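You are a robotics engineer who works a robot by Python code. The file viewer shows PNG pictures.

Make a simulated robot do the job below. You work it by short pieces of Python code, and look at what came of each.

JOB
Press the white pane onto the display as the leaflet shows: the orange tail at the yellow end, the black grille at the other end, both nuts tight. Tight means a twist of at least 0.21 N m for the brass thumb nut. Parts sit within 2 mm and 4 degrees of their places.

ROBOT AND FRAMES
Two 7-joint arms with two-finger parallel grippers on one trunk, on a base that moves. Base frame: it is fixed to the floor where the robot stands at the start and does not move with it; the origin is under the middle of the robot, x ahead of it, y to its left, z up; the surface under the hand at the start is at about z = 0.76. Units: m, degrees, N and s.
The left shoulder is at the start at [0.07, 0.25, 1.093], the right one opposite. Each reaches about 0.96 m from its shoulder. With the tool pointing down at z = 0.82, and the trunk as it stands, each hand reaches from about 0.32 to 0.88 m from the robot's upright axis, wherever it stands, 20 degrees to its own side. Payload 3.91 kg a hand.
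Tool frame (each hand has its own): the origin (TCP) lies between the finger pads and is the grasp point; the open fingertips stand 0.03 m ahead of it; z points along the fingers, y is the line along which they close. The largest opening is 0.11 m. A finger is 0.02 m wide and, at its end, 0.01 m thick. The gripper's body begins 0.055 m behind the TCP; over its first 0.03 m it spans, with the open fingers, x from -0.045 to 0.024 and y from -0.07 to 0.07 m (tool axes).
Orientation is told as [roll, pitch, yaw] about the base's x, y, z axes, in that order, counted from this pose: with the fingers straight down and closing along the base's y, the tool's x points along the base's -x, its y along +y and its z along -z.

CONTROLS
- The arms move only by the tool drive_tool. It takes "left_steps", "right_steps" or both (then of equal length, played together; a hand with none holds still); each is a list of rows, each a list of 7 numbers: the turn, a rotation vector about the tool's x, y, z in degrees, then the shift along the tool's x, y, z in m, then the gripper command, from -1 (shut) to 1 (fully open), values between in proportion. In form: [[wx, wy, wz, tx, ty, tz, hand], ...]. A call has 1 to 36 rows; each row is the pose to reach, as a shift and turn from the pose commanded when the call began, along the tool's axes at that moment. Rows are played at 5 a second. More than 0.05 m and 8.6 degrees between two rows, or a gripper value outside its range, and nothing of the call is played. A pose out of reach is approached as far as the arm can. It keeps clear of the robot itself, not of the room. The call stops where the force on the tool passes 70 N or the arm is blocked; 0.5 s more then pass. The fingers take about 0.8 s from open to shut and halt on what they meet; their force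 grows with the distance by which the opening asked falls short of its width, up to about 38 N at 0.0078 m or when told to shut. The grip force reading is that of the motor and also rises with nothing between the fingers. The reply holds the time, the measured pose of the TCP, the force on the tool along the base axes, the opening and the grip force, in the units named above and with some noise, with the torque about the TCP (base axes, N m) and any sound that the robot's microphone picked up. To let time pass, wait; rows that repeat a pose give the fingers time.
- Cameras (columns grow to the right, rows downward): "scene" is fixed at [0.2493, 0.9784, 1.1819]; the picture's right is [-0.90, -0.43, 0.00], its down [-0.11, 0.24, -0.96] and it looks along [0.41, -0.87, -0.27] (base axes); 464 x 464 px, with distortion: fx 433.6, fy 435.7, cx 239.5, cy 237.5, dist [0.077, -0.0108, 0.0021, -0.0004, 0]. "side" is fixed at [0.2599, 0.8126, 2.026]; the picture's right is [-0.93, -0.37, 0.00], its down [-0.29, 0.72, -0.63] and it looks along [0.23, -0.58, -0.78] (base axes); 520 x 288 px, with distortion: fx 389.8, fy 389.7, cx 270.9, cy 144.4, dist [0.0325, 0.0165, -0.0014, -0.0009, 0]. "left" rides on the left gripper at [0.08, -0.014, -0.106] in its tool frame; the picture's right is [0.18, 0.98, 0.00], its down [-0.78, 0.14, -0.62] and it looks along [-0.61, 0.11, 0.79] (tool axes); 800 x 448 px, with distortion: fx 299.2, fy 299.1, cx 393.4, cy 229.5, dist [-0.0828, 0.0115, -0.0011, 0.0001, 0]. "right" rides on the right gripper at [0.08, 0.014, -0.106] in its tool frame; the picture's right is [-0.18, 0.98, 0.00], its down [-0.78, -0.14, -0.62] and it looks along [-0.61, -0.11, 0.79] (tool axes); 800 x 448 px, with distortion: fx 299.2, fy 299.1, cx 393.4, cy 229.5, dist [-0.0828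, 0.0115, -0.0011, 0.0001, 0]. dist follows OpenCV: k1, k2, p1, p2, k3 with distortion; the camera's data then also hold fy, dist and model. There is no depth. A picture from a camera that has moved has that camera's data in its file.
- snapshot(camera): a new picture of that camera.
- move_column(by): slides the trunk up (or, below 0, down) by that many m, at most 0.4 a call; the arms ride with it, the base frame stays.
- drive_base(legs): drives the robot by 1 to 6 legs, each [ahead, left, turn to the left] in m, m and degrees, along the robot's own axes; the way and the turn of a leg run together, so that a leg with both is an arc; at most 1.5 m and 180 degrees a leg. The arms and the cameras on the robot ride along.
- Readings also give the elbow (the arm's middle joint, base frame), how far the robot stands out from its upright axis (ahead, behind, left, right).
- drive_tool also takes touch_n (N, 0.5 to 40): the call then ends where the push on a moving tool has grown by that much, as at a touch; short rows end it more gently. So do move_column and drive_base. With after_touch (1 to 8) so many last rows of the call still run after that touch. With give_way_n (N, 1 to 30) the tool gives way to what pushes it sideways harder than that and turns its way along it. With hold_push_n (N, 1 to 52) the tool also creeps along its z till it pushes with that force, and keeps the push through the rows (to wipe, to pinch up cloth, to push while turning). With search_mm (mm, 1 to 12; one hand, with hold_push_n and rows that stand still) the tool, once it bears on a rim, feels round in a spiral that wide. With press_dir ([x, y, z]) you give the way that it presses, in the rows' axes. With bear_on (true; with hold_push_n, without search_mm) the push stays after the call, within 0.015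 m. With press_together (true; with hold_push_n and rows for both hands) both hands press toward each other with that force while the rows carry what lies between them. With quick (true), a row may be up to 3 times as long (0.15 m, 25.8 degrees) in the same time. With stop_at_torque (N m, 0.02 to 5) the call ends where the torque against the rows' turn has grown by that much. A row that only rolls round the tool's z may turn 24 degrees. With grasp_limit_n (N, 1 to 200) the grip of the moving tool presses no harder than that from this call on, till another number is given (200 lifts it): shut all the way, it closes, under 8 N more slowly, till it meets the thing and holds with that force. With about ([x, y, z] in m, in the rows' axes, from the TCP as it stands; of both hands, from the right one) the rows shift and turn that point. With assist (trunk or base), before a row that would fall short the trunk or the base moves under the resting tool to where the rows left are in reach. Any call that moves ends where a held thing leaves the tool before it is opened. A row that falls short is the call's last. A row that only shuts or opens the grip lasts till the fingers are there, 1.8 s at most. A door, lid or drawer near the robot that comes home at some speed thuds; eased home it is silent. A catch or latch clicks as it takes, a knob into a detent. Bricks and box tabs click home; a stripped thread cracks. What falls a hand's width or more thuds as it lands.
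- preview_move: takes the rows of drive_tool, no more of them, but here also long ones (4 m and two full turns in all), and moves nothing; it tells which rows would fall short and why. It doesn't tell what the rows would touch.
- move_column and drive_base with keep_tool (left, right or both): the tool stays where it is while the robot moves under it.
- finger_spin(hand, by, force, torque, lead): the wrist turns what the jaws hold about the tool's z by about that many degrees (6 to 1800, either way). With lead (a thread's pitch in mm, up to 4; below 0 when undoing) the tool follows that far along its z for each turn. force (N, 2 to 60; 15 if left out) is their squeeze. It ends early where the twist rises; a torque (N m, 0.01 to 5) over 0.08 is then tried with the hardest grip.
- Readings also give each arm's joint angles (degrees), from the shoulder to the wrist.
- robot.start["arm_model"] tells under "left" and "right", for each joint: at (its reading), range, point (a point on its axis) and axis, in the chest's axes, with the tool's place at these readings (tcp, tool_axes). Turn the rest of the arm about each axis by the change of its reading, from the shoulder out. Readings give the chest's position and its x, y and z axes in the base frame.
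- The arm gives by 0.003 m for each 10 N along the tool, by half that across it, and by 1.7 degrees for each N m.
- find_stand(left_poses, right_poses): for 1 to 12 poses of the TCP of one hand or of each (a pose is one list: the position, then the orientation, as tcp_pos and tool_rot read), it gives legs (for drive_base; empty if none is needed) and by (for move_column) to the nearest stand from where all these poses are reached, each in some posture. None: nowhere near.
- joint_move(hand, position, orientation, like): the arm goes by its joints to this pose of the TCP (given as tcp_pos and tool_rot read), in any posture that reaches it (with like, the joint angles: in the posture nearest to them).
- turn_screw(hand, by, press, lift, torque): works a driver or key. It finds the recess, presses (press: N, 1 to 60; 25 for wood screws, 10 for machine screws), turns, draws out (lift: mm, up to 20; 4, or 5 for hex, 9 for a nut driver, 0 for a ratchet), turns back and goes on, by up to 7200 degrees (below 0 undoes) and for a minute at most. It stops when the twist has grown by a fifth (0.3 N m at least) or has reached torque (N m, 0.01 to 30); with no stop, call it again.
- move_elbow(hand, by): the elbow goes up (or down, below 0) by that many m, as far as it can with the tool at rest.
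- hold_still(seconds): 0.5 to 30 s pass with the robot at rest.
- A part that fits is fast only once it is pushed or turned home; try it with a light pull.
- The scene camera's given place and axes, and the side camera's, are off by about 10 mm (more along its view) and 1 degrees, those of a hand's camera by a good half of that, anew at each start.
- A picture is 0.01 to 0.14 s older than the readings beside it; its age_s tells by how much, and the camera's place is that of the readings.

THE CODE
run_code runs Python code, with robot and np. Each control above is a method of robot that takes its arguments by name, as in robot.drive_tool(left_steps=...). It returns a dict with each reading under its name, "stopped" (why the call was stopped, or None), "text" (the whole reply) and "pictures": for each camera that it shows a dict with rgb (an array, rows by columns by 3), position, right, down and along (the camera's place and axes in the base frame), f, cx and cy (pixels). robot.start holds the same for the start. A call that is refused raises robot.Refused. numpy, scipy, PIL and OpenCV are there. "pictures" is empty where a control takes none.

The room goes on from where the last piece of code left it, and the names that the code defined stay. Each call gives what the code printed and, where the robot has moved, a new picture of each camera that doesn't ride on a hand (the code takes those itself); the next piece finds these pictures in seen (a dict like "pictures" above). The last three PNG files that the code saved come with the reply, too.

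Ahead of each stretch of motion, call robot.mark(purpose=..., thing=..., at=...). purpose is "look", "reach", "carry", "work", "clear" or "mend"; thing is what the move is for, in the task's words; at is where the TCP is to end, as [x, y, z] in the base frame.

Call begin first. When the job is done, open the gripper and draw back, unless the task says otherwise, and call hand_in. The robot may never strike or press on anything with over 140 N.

Request:
begin()

```text
The code runs in /workdir/runs/start0.
clock: 0.0
left_tcp_pos: [0.6536, 0.1147, 1.0888]
left_tool_rot: [0.1, 0.1, 0.1]
left_force: [-0.4, 0.5, -0.2]
left_wrist_torque: [-0.02, -0.01, -0.06]
left_opening: 0.11
left_grip_force: 0.2
left_joint angles: [93.5, 22.1, -66.1, 78.2, 87.8, -115.3, 56.3]
left_elbow: [0.447, 0.385, 1.1256]
right_tcp_pos: [0.4656, -0.341, 1.0626]
right_tool_rot: [0.0, 0.2, 0.0]
right_force: [0.3, 0.4, 0.6]
right_wrist_torque: [-0.01, -0.02, 0.01]
right_opening: 0.11
right_grip_force: 0.0
right_joint angles: [86.8, 64.7, -59.1, 117.7, -77.6, 115.2, -124.5]
right_elbow: [0.2554, -0.6045, 1.0929]
trunk travel left (down, up): [-0.528, 0.412]
robot x, y, heading: [-0.0036, 0.0033, -0.0]
stands out: [0.71, 0.29, 0.468, 0.687]
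chest position: [0.0053, -0.0009, 1.0937]
chest axes: [[1.0, 0.0, -0.004], [0.0, 1.0, 0.001], [0.004, -0.001, 1.0]]
at 0 s; pictures: scene, side
```

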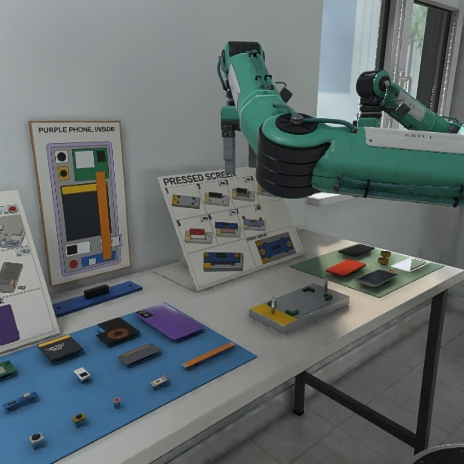

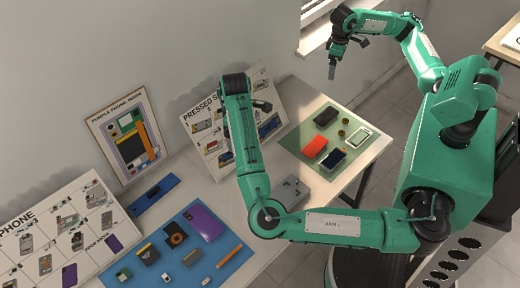

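```python
from PIL import Image
import cv2
def save(p,name,scale=1,crop=None):
    im=Image.fromarray(np.asarray(p['rgb']).astype(np.uint8))
    if crop: im=im.crop(crop)
    if scale!=1: im=im.resize((int(im.width*scale),int(im.height*scale)),Image.LANCZOS)
    im.save(name)
L=robot.snapshot(camera='left'); R=robot.snapshot(camera='right')
print(L.keys()); print(L['text'])
pl=L['pictures']['left']; pr=R['pictures']['right']
print({k:v for k,v in pl.items() if k!='rgb'})
print({k:v for k,v in pr.items() if k!='rgb'})
save(pl,'l.png',2); save(pr,'r.png',2)
save(robot.start['pictures']['scene'],'s.png',4,(140,150,464,350))
print(robot.start.keys()); print(robot.start['arm_model'])
```

```text
dict_keys(['stopped', 'text', 'taken', 'pictures'])
taken
{'position': array([0.5735, 0.1005, 1.1953]), 'right': array([-1.802e-01,  9.836e-01,  5.000e-04]), 'down': array([0.7757, 0.1418, 0.6149]), 'along': array([ 0.6047,  0.1112, -0.7887]), 'f': 299.2, 'cx': 393.4, 'cy': 229.5, 'fy': 299.1, 'dist': array([-0.0828,  0.0115, -0.0011,  0.0001,  0.    ]), 'model': 'radial', 'age_s': 0.042}
{'position': array([ 0.3878, -0.3277,  1.1673]), 'right': array([1.774e-01, 9.841e-01, 9.000e-04]), 'down': array([ 0.7768, -0.1406,  0.6139]), 'along': array([ 0.6043, -0.1083, -0.7893]), 'f': 299.2, 'cx': 393.4, 'cy': 229.5, 'fy': 299.1, 'dist': array([-0.0828,  0.0115, -0.0011,  0.0001,  0.    ]), 'model': 'radial', 'age_s': 0.022}
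dict_keys(['stopped', 'text', 'clock', 'left_tcp_pos', 'left_tool_rot', 'left_force', 'left_wrist_torque', 'left_opening', 'left_grip_force', 'left_joint angles', 'left_elbow', 'right_tcp_pos', 'right_tool_rot', 'right_force', 'right_wrist_torque', 'right_opening', 'right_grip_force', 'right_joint angles', 'right_elbow', 'trunk travel left (down, up)', 'robot x, y, heading', 'stands out', 'chest position', 'chest axes', 'pictures', 'arm_model'])
{'left': {'at': [93.54, 22.1, -66.07, 78.16, 87.84, -115.31, 56.3], 'range': [[-66.0, 170.0], [-23.0, 147.0], [-147.0, 147.0], [2.0, 144.0], [-164.0, 164.0], [-115.0, 115.0], [-172.0, 172.0]], 'point': [[0.0656, 0.1755, 0.0004], [0.0656, 0.2511, 0.0003], [0.1766, 0.2962, 0.0076], [0.4418, 0.3847, 0.0331], [0.5177, 0.3066, 0.0836], [0.6434, 0.1176, 0.1922], [0.6438, 0.1176, 0.1372]], 'axis': [[0.0, -1.0, 0.001], [-0.0657, 0.001, 0.9978], [-0.9245, -0.3763, -0.0605], [0.2124, -0.3767, -0.9016], [-0.4995, 0.7512, -0.4315], [-0.8313, -0.5558, -0.0053], [-0.0068, 0.0007, 1.0]], 'slides': [False, False, False, False, False, False, False], 'tcp': [0.6447, 0.1175, 0.0022], 'tool_axes': [[-1.0, -0.0012, -0.0068], [-0.0012, 1.0, -0.0007], [0.0068, -0.0007, -1.0]]}, 'right': {'at': [86.81, 64.65, -59.09, 117.72, -77.55, 115.18, -124.53], 'range': [[-66.0, 170.0], [-23.0, 147.0], [-147.0, 147.0], [2.0, 144.0], [-164.0, 164.0], [-115.0, 115.0], [-172.0, 172.0]], 'point': [[0.0656, -0.1733, 0.0008], [0.0656, -0.2489, 0.0008], [0.1169, -0.3574, -0.0017], [0.2527, -0.6031, 0.0018], [0.3281, -0.5273, 0.0565], [0.4564, -0.3396, 0.1643], [0.4568, -0.3397, 0.1093]], 'axis': [[0.0, -1.0, 0.001], [-0.0516, -0.001, -0.9987], [0.4275, -0.9038, -0.0212], [-0.4194, -0.219, 0.881], [0.5101, 0.7459, 0.4283], [-0.8237, 0.567, -0.0065], [0.0071, -0.0011, -1.0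]], 'slides': [False, False, False, False, False, False, False], 'tcp': [0.4577, -0.3399, -0.0257], 'tool_axes': [[-1.0, 0.0002, -0.0071], [0.0003, 1.0, -0.0011], [0.0071, -0.0011, -1.0]]}}
at 0 s; pictures: l.png, r.png, s.png
```

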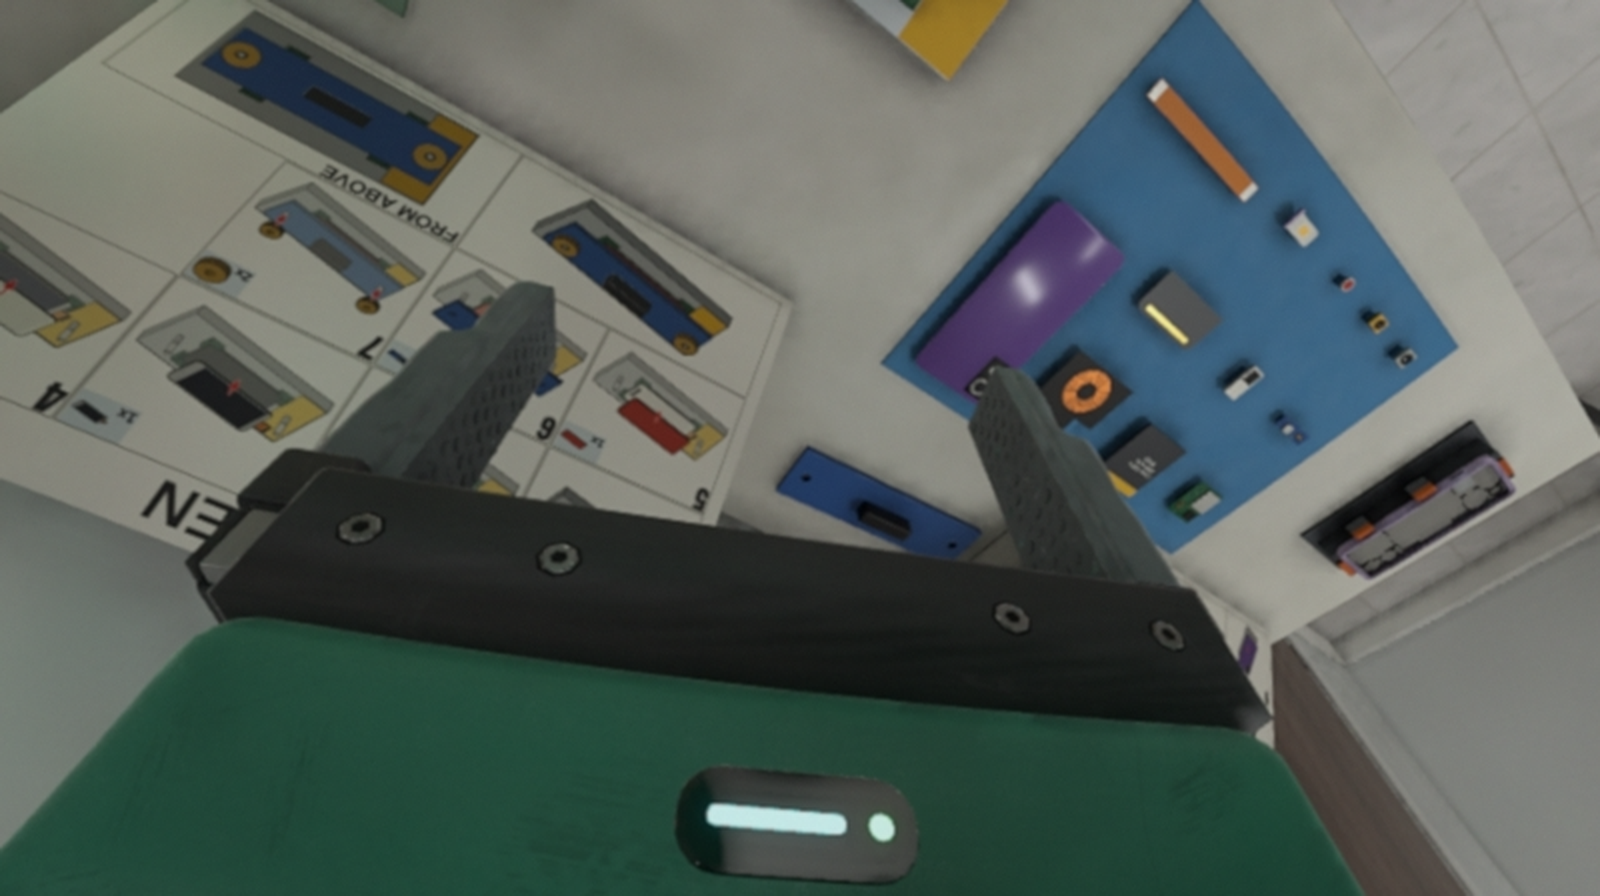

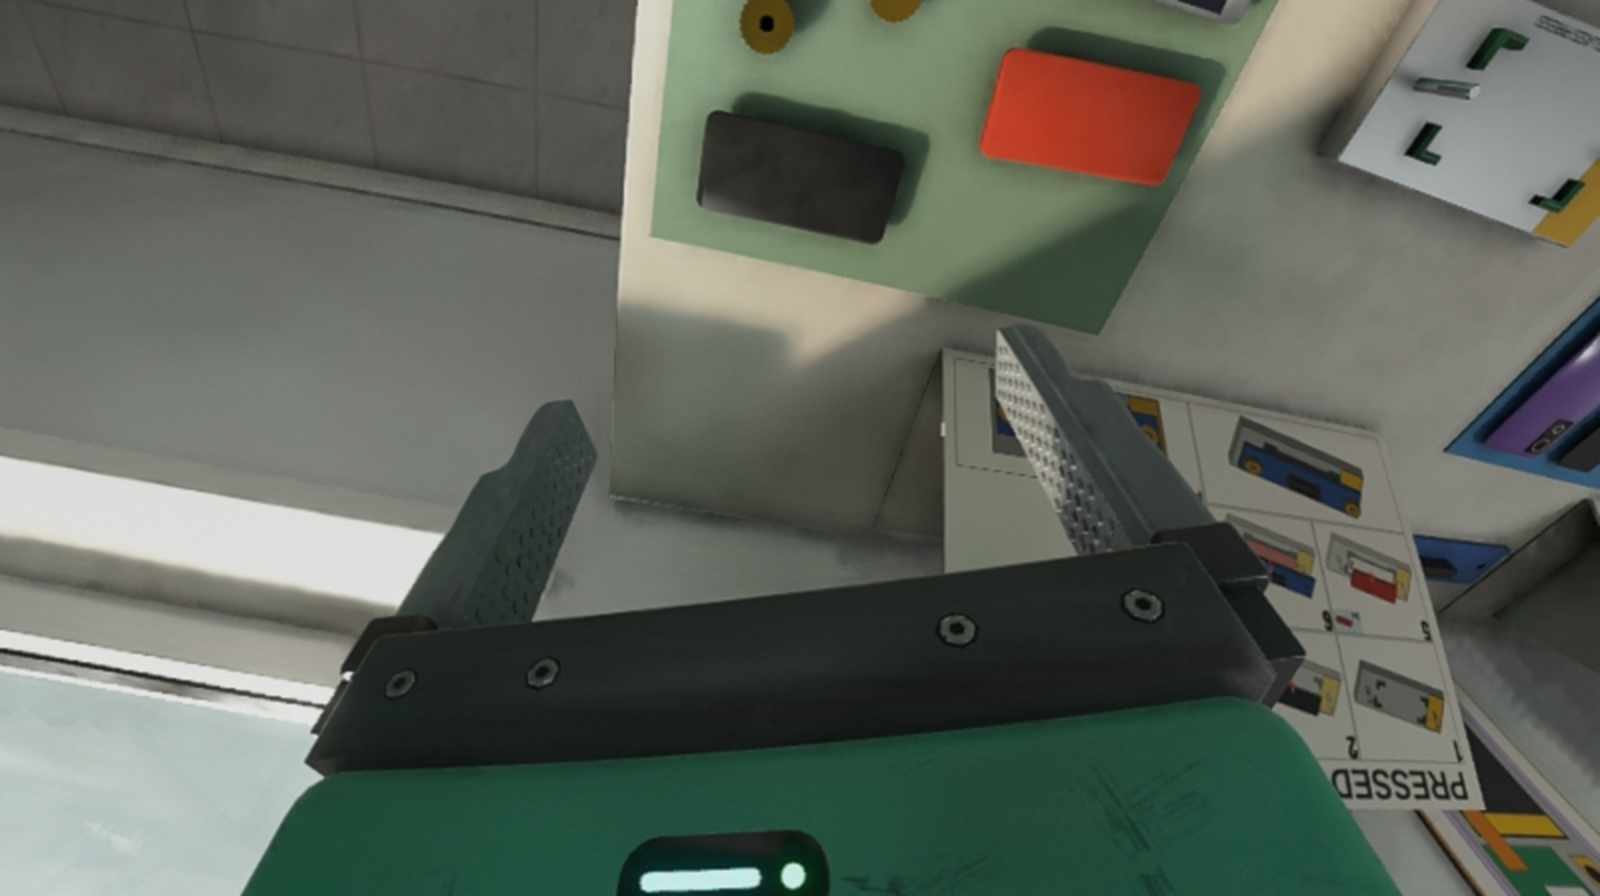

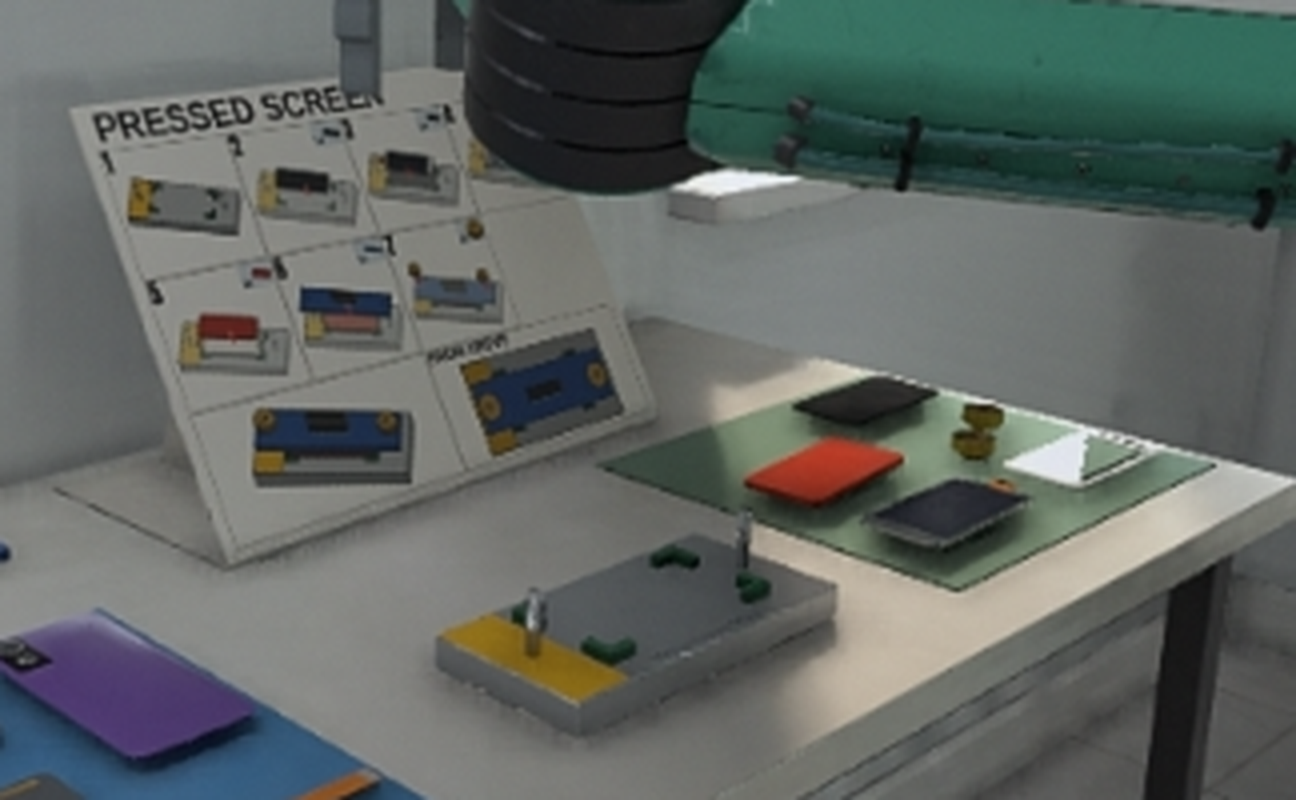

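```python
from scipy.spatial.transform import Rotation as Rot
def snap(cam,n=1):
    ps=[robot.snapshot(camera=cam)['pictures'][cam] for _ in range(n)]
    p=dict(ps[-1]); p['rgb']=np.mean([np.asarray(q['rgb'],float) for q in ps],axis=0)
    for k in ['position','right','down','along']:
        p[k]=np.mean([np.asarray(q[k],float) for q in ps],axis=0)
    return p
def Kd(p):
    return np.array([[p['f'],0,p['cx']],[0,p.get('fy',p['f']),p['cy']],[0,0,1.]]), np.array(p.get('dist',np.zeros(5)),float)
def Rc(p):
    M=np.array([p['right'],p['down'],p['along']],float)
    u,s,vt=np.linalg.svd(M); return u@vt
def proj(p,X):
    X=np.asarray(X,float).reshape(-1,3); K,d=Kd(p)
    c=(X-p['position'])@Rc(p).T
    x=c[:,0]/c[:,2]; y=c[:,1]/c[:,2]; r2=x*x+y*y
    k=1+d[0]*r2+d[1]*r2**2+d[4]*r2**3
    xd=x*k+2*d[2]*x*y+d[3]*(r2+2*x*x); yd=y*k+d[2]*(r2+2*y*y)+2*d[3]*x*y
    uv=np.stack([K[0,0]*xd+K[0,2],K[1,1]*yd+K[1,2]],1); uv[c[:,2]<=0]=-1e4
    return uv
def ray(p,uv):
    K,d=Kd(p); uv=np.asarray(uv,float).reshape(-1,1,2)
    n=cv2.undistortPointsIter(uv,K,d,None,None,(cv2.TERM_CRITERIA_COUNT|cv2.TERM_CRITERIA_EPS,50,1e-9)).reshape(-1,2)
    v=np.c_[n,np.ones(len(n))]@Rc(p)
    return v/np.linalg.norm(v,axis=1)[:,None]
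def onz(p,uv,z):
    v=ray(p,uv); t=(z-p['position'][2])/v[:,2]
    return p['position']+v*t[:,None]
def tri(obs):
    A=np.zeros((3,3)); b=np.zeros(3)
    for p,uv in obs:
        v=ray(p,uv)[0]; M=np.eye(3)-np.outer(v,v); A+=M; b+=M@p['position']
    X=np.linalg.solve(A,b)
    return X,[np.round(proj(p,X)[0]-uv,1) for p,uv in obs]
def ortho(p,z,x0,x1,y0,y1,res=0.0005,grid=0.05,name=None):
    # image: up=+x, left=+y
    xs=np.arange(x1,x0,-res); ys=np.arange(y1,y0,-res)
    Y,X=np.meshgrid(ys,xs)
    uv=proj(p,np.stack([X.ravel(),Y.ravel(),np.full(X.size,z)],1)).astype(np.float32)
    im=cv2.remap(np.asarray(p['rgb']).astype(np.float32),uv[:,0].reshape(X.shape),uv[:,1].reshape(X.shape),cv2.INTER_CUBIC)
    im=np.clip(im,0,255).astype(np.uint8).copy()
    if grid:
        for g in np.arange(np.ceil(x0/grid)*grid,x1,grid):
            r=int(round((x1-g)/res)); cv2.line(im,(0,r),(12,r),(255,0,255),1); cv2.putText(im,'%.2f'%g,(14,r+4),0,0.4,(255,0,255),1)
            for h in np.arange(np.ceil(y0/grid)*grid,y1,grid):
                c=int(round((y1-h)/res)); cv2.drawMarker(im,(c,r),(255,0,255),cv2.MARKER_CROSS,6,1)
        for h in np.arange(np.ceil(y0/grid)*grid,y1,grid):
            c=int(round((y1-h)/res)); cv2.putText(im,'%.2f'%h,(c-15,12),0,0.4,(255,0,255),1)
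    if name: Image.fromarray(im).save(name)
    return im
S0=snap('scene',8); D0=snap('side',8); L0=snap('left',6); R0=snap('right',6)
save(D0,'d.png',5,(170,50,400,230))
im=Image.fromarray(L0['rgb'].astype(np.uint8)).crop((0,0,420,290)).rotate(180).resize((1680,1160),Image.LANCZOS); im.save('l.png')
a=ortho(S0,0.77,0.2,0.85,-0.5,0.45,0.001); b=ortho(D0,0.77,0.2,0.85,-0.5,0.45,0.001);c=ortho(L0,0.77,0.2,0.85,-0.5,0.45,0.001);d=ortho(R0,0.77,0.2,0.85,-0.5,0.45,0.001)
Image.fromarray(np.vstack([np.hstack([a,b]),np.hstack([c,d])])).save('o.png')
```

```text
at 0 s; pictures: d.png, l.png, o.png
```

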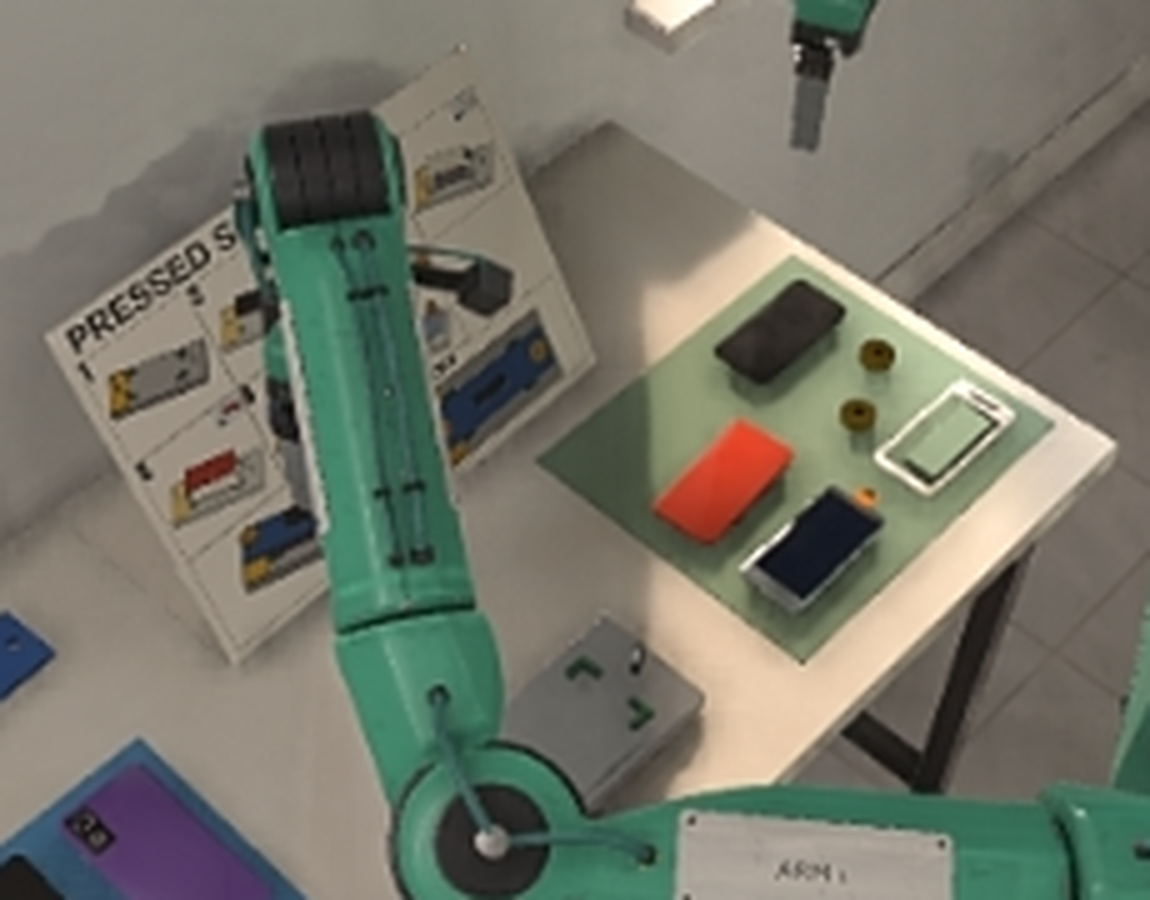

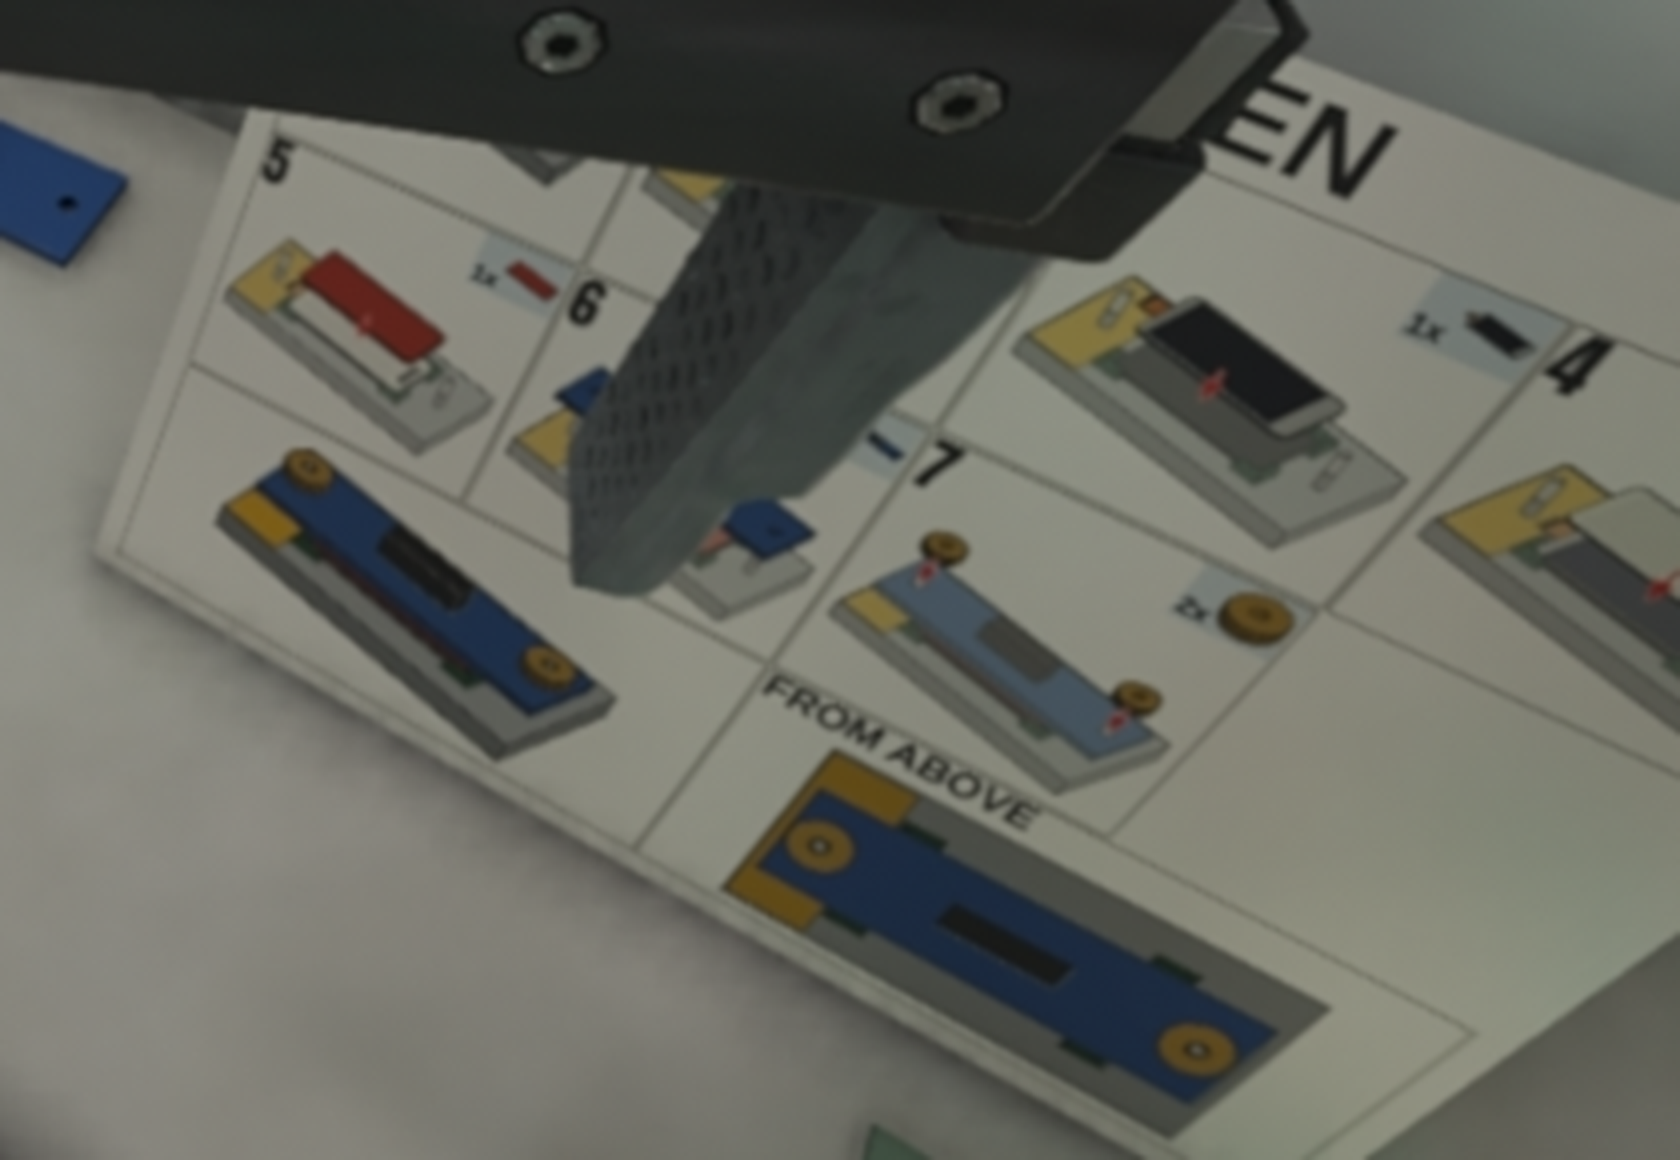

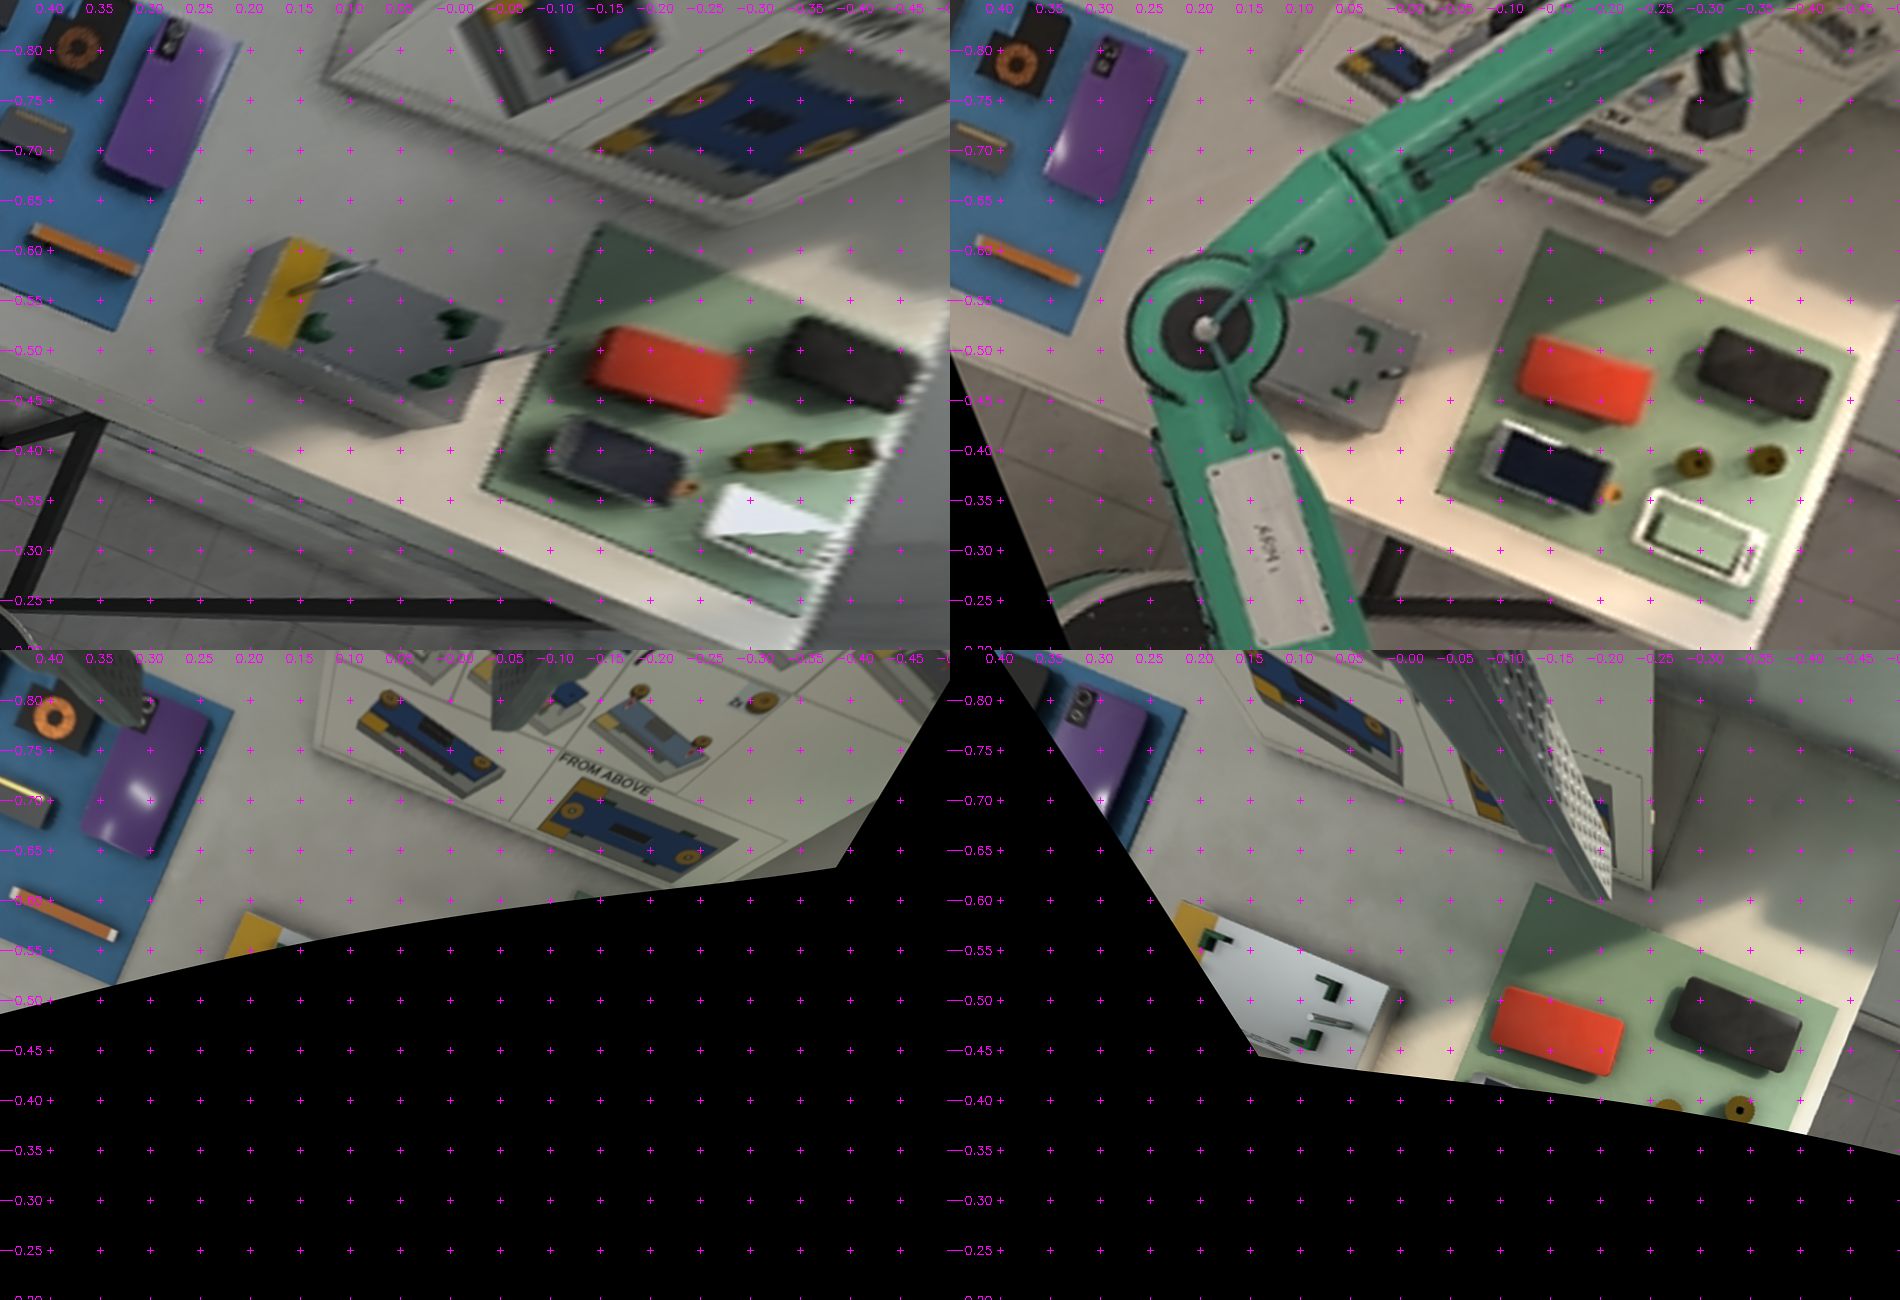

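```python
a=ortho(S0,0.765,0.7,1.15,0.0,0.55,0.001); b=ortho(D0,0.765,0.7,1.15,0.0,0.55,0.001);c=ortho(L0,0.765,0.7,1.15,0.0,0.55,0.001)
Image.fromarray(np.hstack([a,b,c])).save('o.png')
save(D0,'d.png',3)
save(S0,'s.png',3)
```

```text
at 0 s; pictures: o.png, d.png, s.png
```

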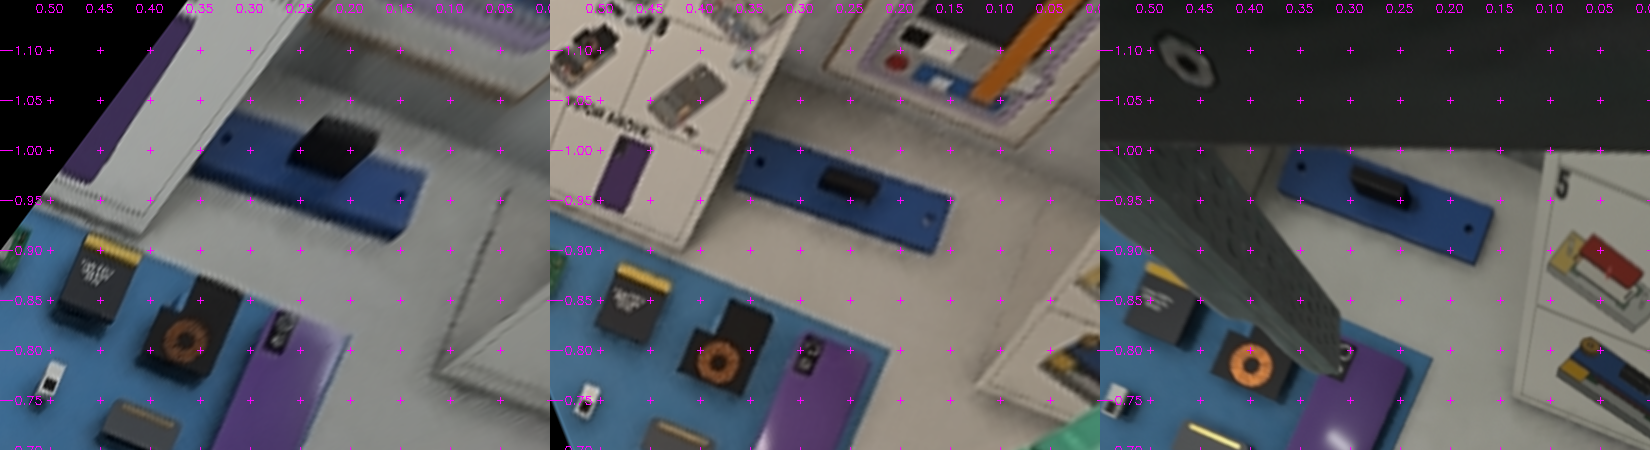

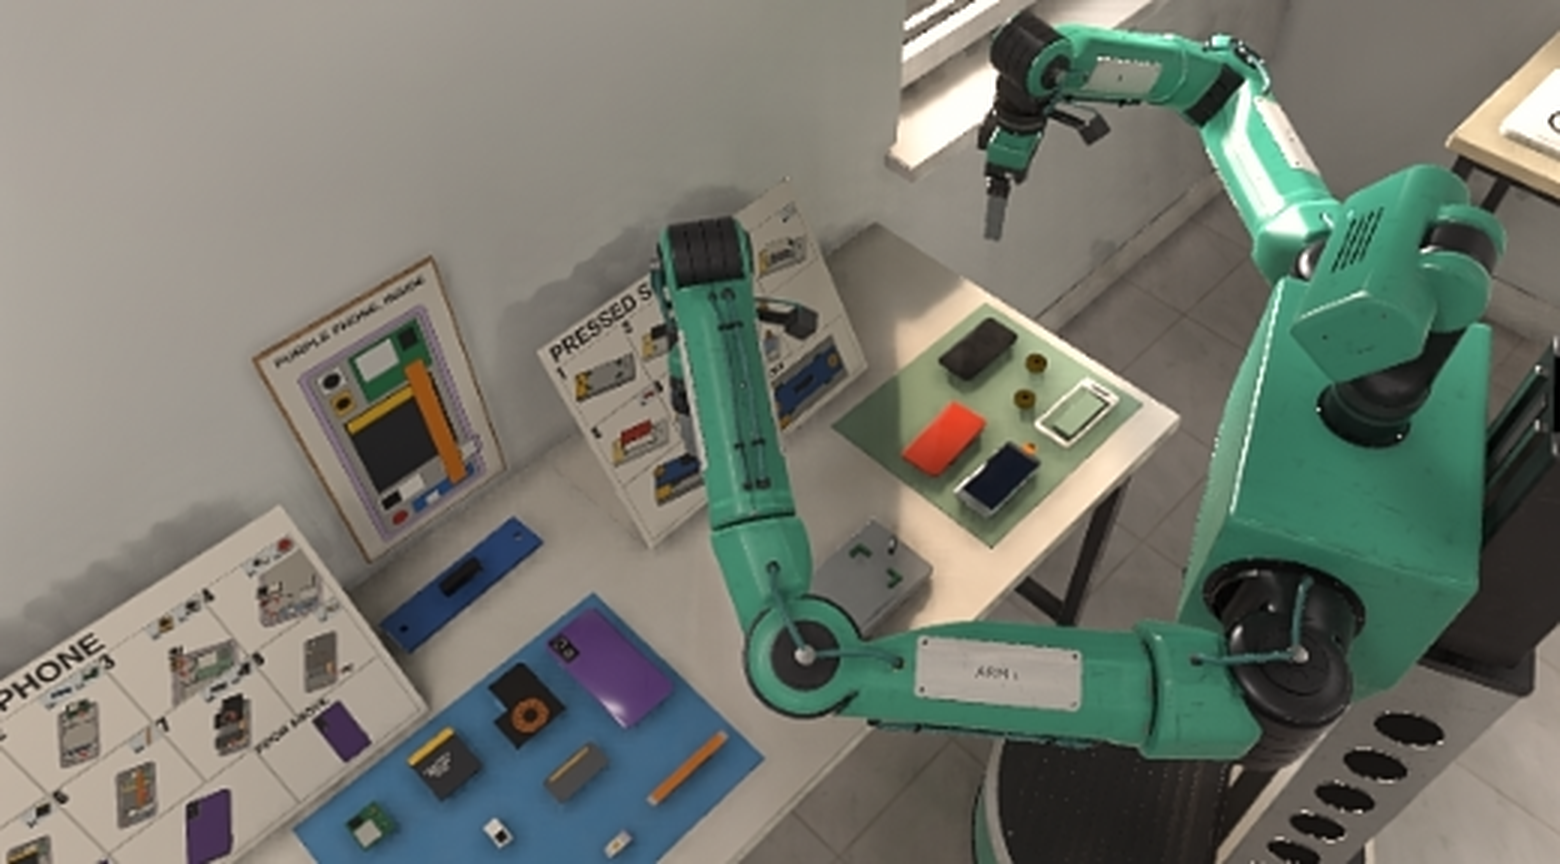

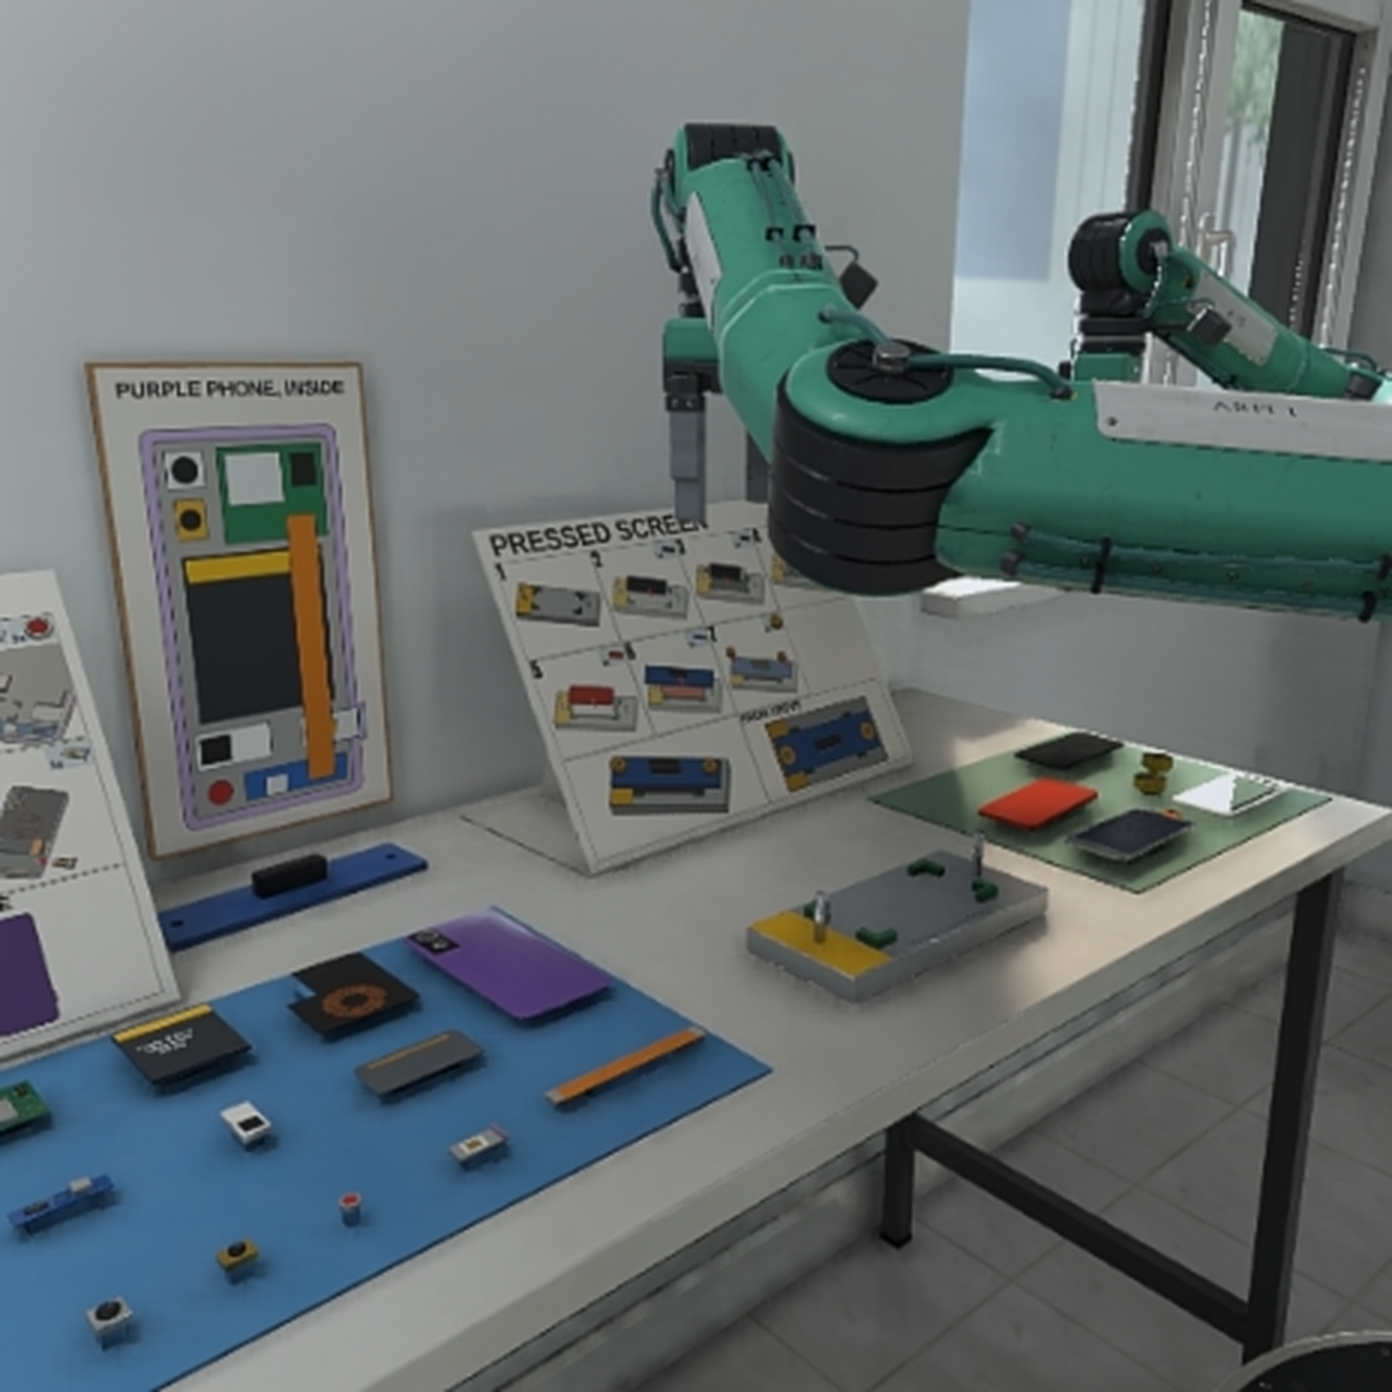

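```python
Rb=np.diag([-1.,1,-1])
def RM(rpy): return Rot.from_euler('xyz',rpy,degrees=True).as_matrix()@Rb
def RPY(M): return Rot.from_matrix(M@Rb).as_euler('xyz',degrees=True)
for yaw in (-108,72):
    r=robot.find_stand(left_poses=[[0.95,0.26,0.80,0,0,yaw],[0.95,0.26,0.87,0,0,yaw],[0.51,0.11,0.85,0,0,yaw-4]])
    print(yaw,r)
r=robot.find_stand(right_poses=[[0.476,-0.335,0.80,0,0,-112],[0.385,-0.14,0.80,0,0,-112],[0.31,-0.29,0.8,0,0,-112],[0.51,0.11,0.81,0,0,-112],[0.51,0.11,0.81,0,0,68]]);print(r)
def rel(p0,M0,p,M,g): 
    return list(Rot.from_matrix(M0.T@M).as_rotvec(degrees=True))+list(M0.T@(np.array(p)-p0))+[g]
st=robot.start
p0=np.array(st['right_tcp_pos']);M0=RM(st['right_tool_rot'])
rows=[rel(p0,M0,p,RM([0,0,y]),0.5) for p,y in [([0.476,-0.335,0.9],-112),([0.476,-0.335,0.8],-112),([0.476,-0.335,0.88],-112),([0.51,0.11,0.88],-112),([0.51,0.11,0.81],-112),([0.385,-0.14,0.88],-112),([0.385,-0.14,0.8],-112),([0.45,0,0.89],-22),([0.51,0.11,0.88],68),([0.51,0.11,0.81],68),([0.45,0,0.89],-22),([0.31,-0.29,0.88],-112),([0.31,-0.29,0.8],-112)]]
print(robot.preview_move(right_steps=rows))
p0=np.array(st['left_tcp_pos']);M0=RM(st['left_tool_rot'])
for yaw in (-108,72):
    rows=[rel(p0,M0,p,RM([0,0,y]),0.5) for p,y in [([0.75,0.35,1.0],yaw),([0.95,0.26,0.9],yaw),([0.95,0.26,0.8],yaw)]]
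    print(robot.preview_move(left_steps=rows))
```

```text
-108 {'stopped': None, 'text': 'legs: [[0.3, 0.075, 0.0]]\nby: 0.1', 'legs': [[0.3, 0.075, 0.0]], 'by': 0.1, 'pictures': {}}
72 {'stopped': None, 'text': 'legs: [[0.3, 0.075, 0.0]]\nby: 0.1', 'legs': [[0.3, 0.075, 0.0]], 'by': 0.1, 'pictures': {}}
{'stopped': None, 'text': 'legs: []\nby: 0.1', 'legs': [], 'by': 0.1, 'pictures': {}}
{'stopped': None, 'text': 'right hand would fall short: row 12, 13 (row 12: joint 4 at its end (1 is at the shoulder); short by 0.079 m and 21.0 degrees; the last pose is in reach with the trunk moved by 0.05 m; with assist the robot looks for a place from which the rows are in reach)', 'right hand would fall short': 'row 12, 13 (row 12: joint 4 at its end (1 is at the shoulder); short by 0.079 m and 21.0 degrees; the last pose is in reach with the trunk moved by 0.05 m; with assist the robot looks for a place from which the rows are in reach)', 'pictures': {}}
{'stopped': None, 'text': 'left hand would fall short: row 2, 3 (row 2: the arm is stretched; short by 0.134 m and 0.0 degrees; no clear posture reaches the last pose from here; it does with the base 0.2 m ahead and 0.0 to the left; with assist the robot looks for a place from which the rows are in reach)', 'left hand would fall short': 'row 2, 3 (row 2: the arm is stretched; short by 0.134 m and 0.0 degrees; no clear posture reaches the last pose from here; it does with the base 0.2 m ahead and 0.0 to the left; with assist the robot looks for a place from which the rows are in reach)', 'pictures': {}}
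{'stopped': None, 'text': 'left hand would fall short: row 2, 3 (row 2: the arm is stretched; short by 0.134 m and 0.0 degrees; no clear posture reaches the last pose from here; it does with the base 0.2 m ahead and 0.0 to the left; with assist the robot looks for a place from which the rows are in reach)', 'left hand would fall short': 'row 2, 3 (row 2: the arm is stretched; short by 0.134 m and 0.0 degrees; no clear posture reaches the last pose from here; it does with the base 0.2 m ahead and 0.0 to the left; with assist the robot looks for a place from which the rows are in reach)', 'pictures': {}}
at 0 s; pictures: scene, side
```

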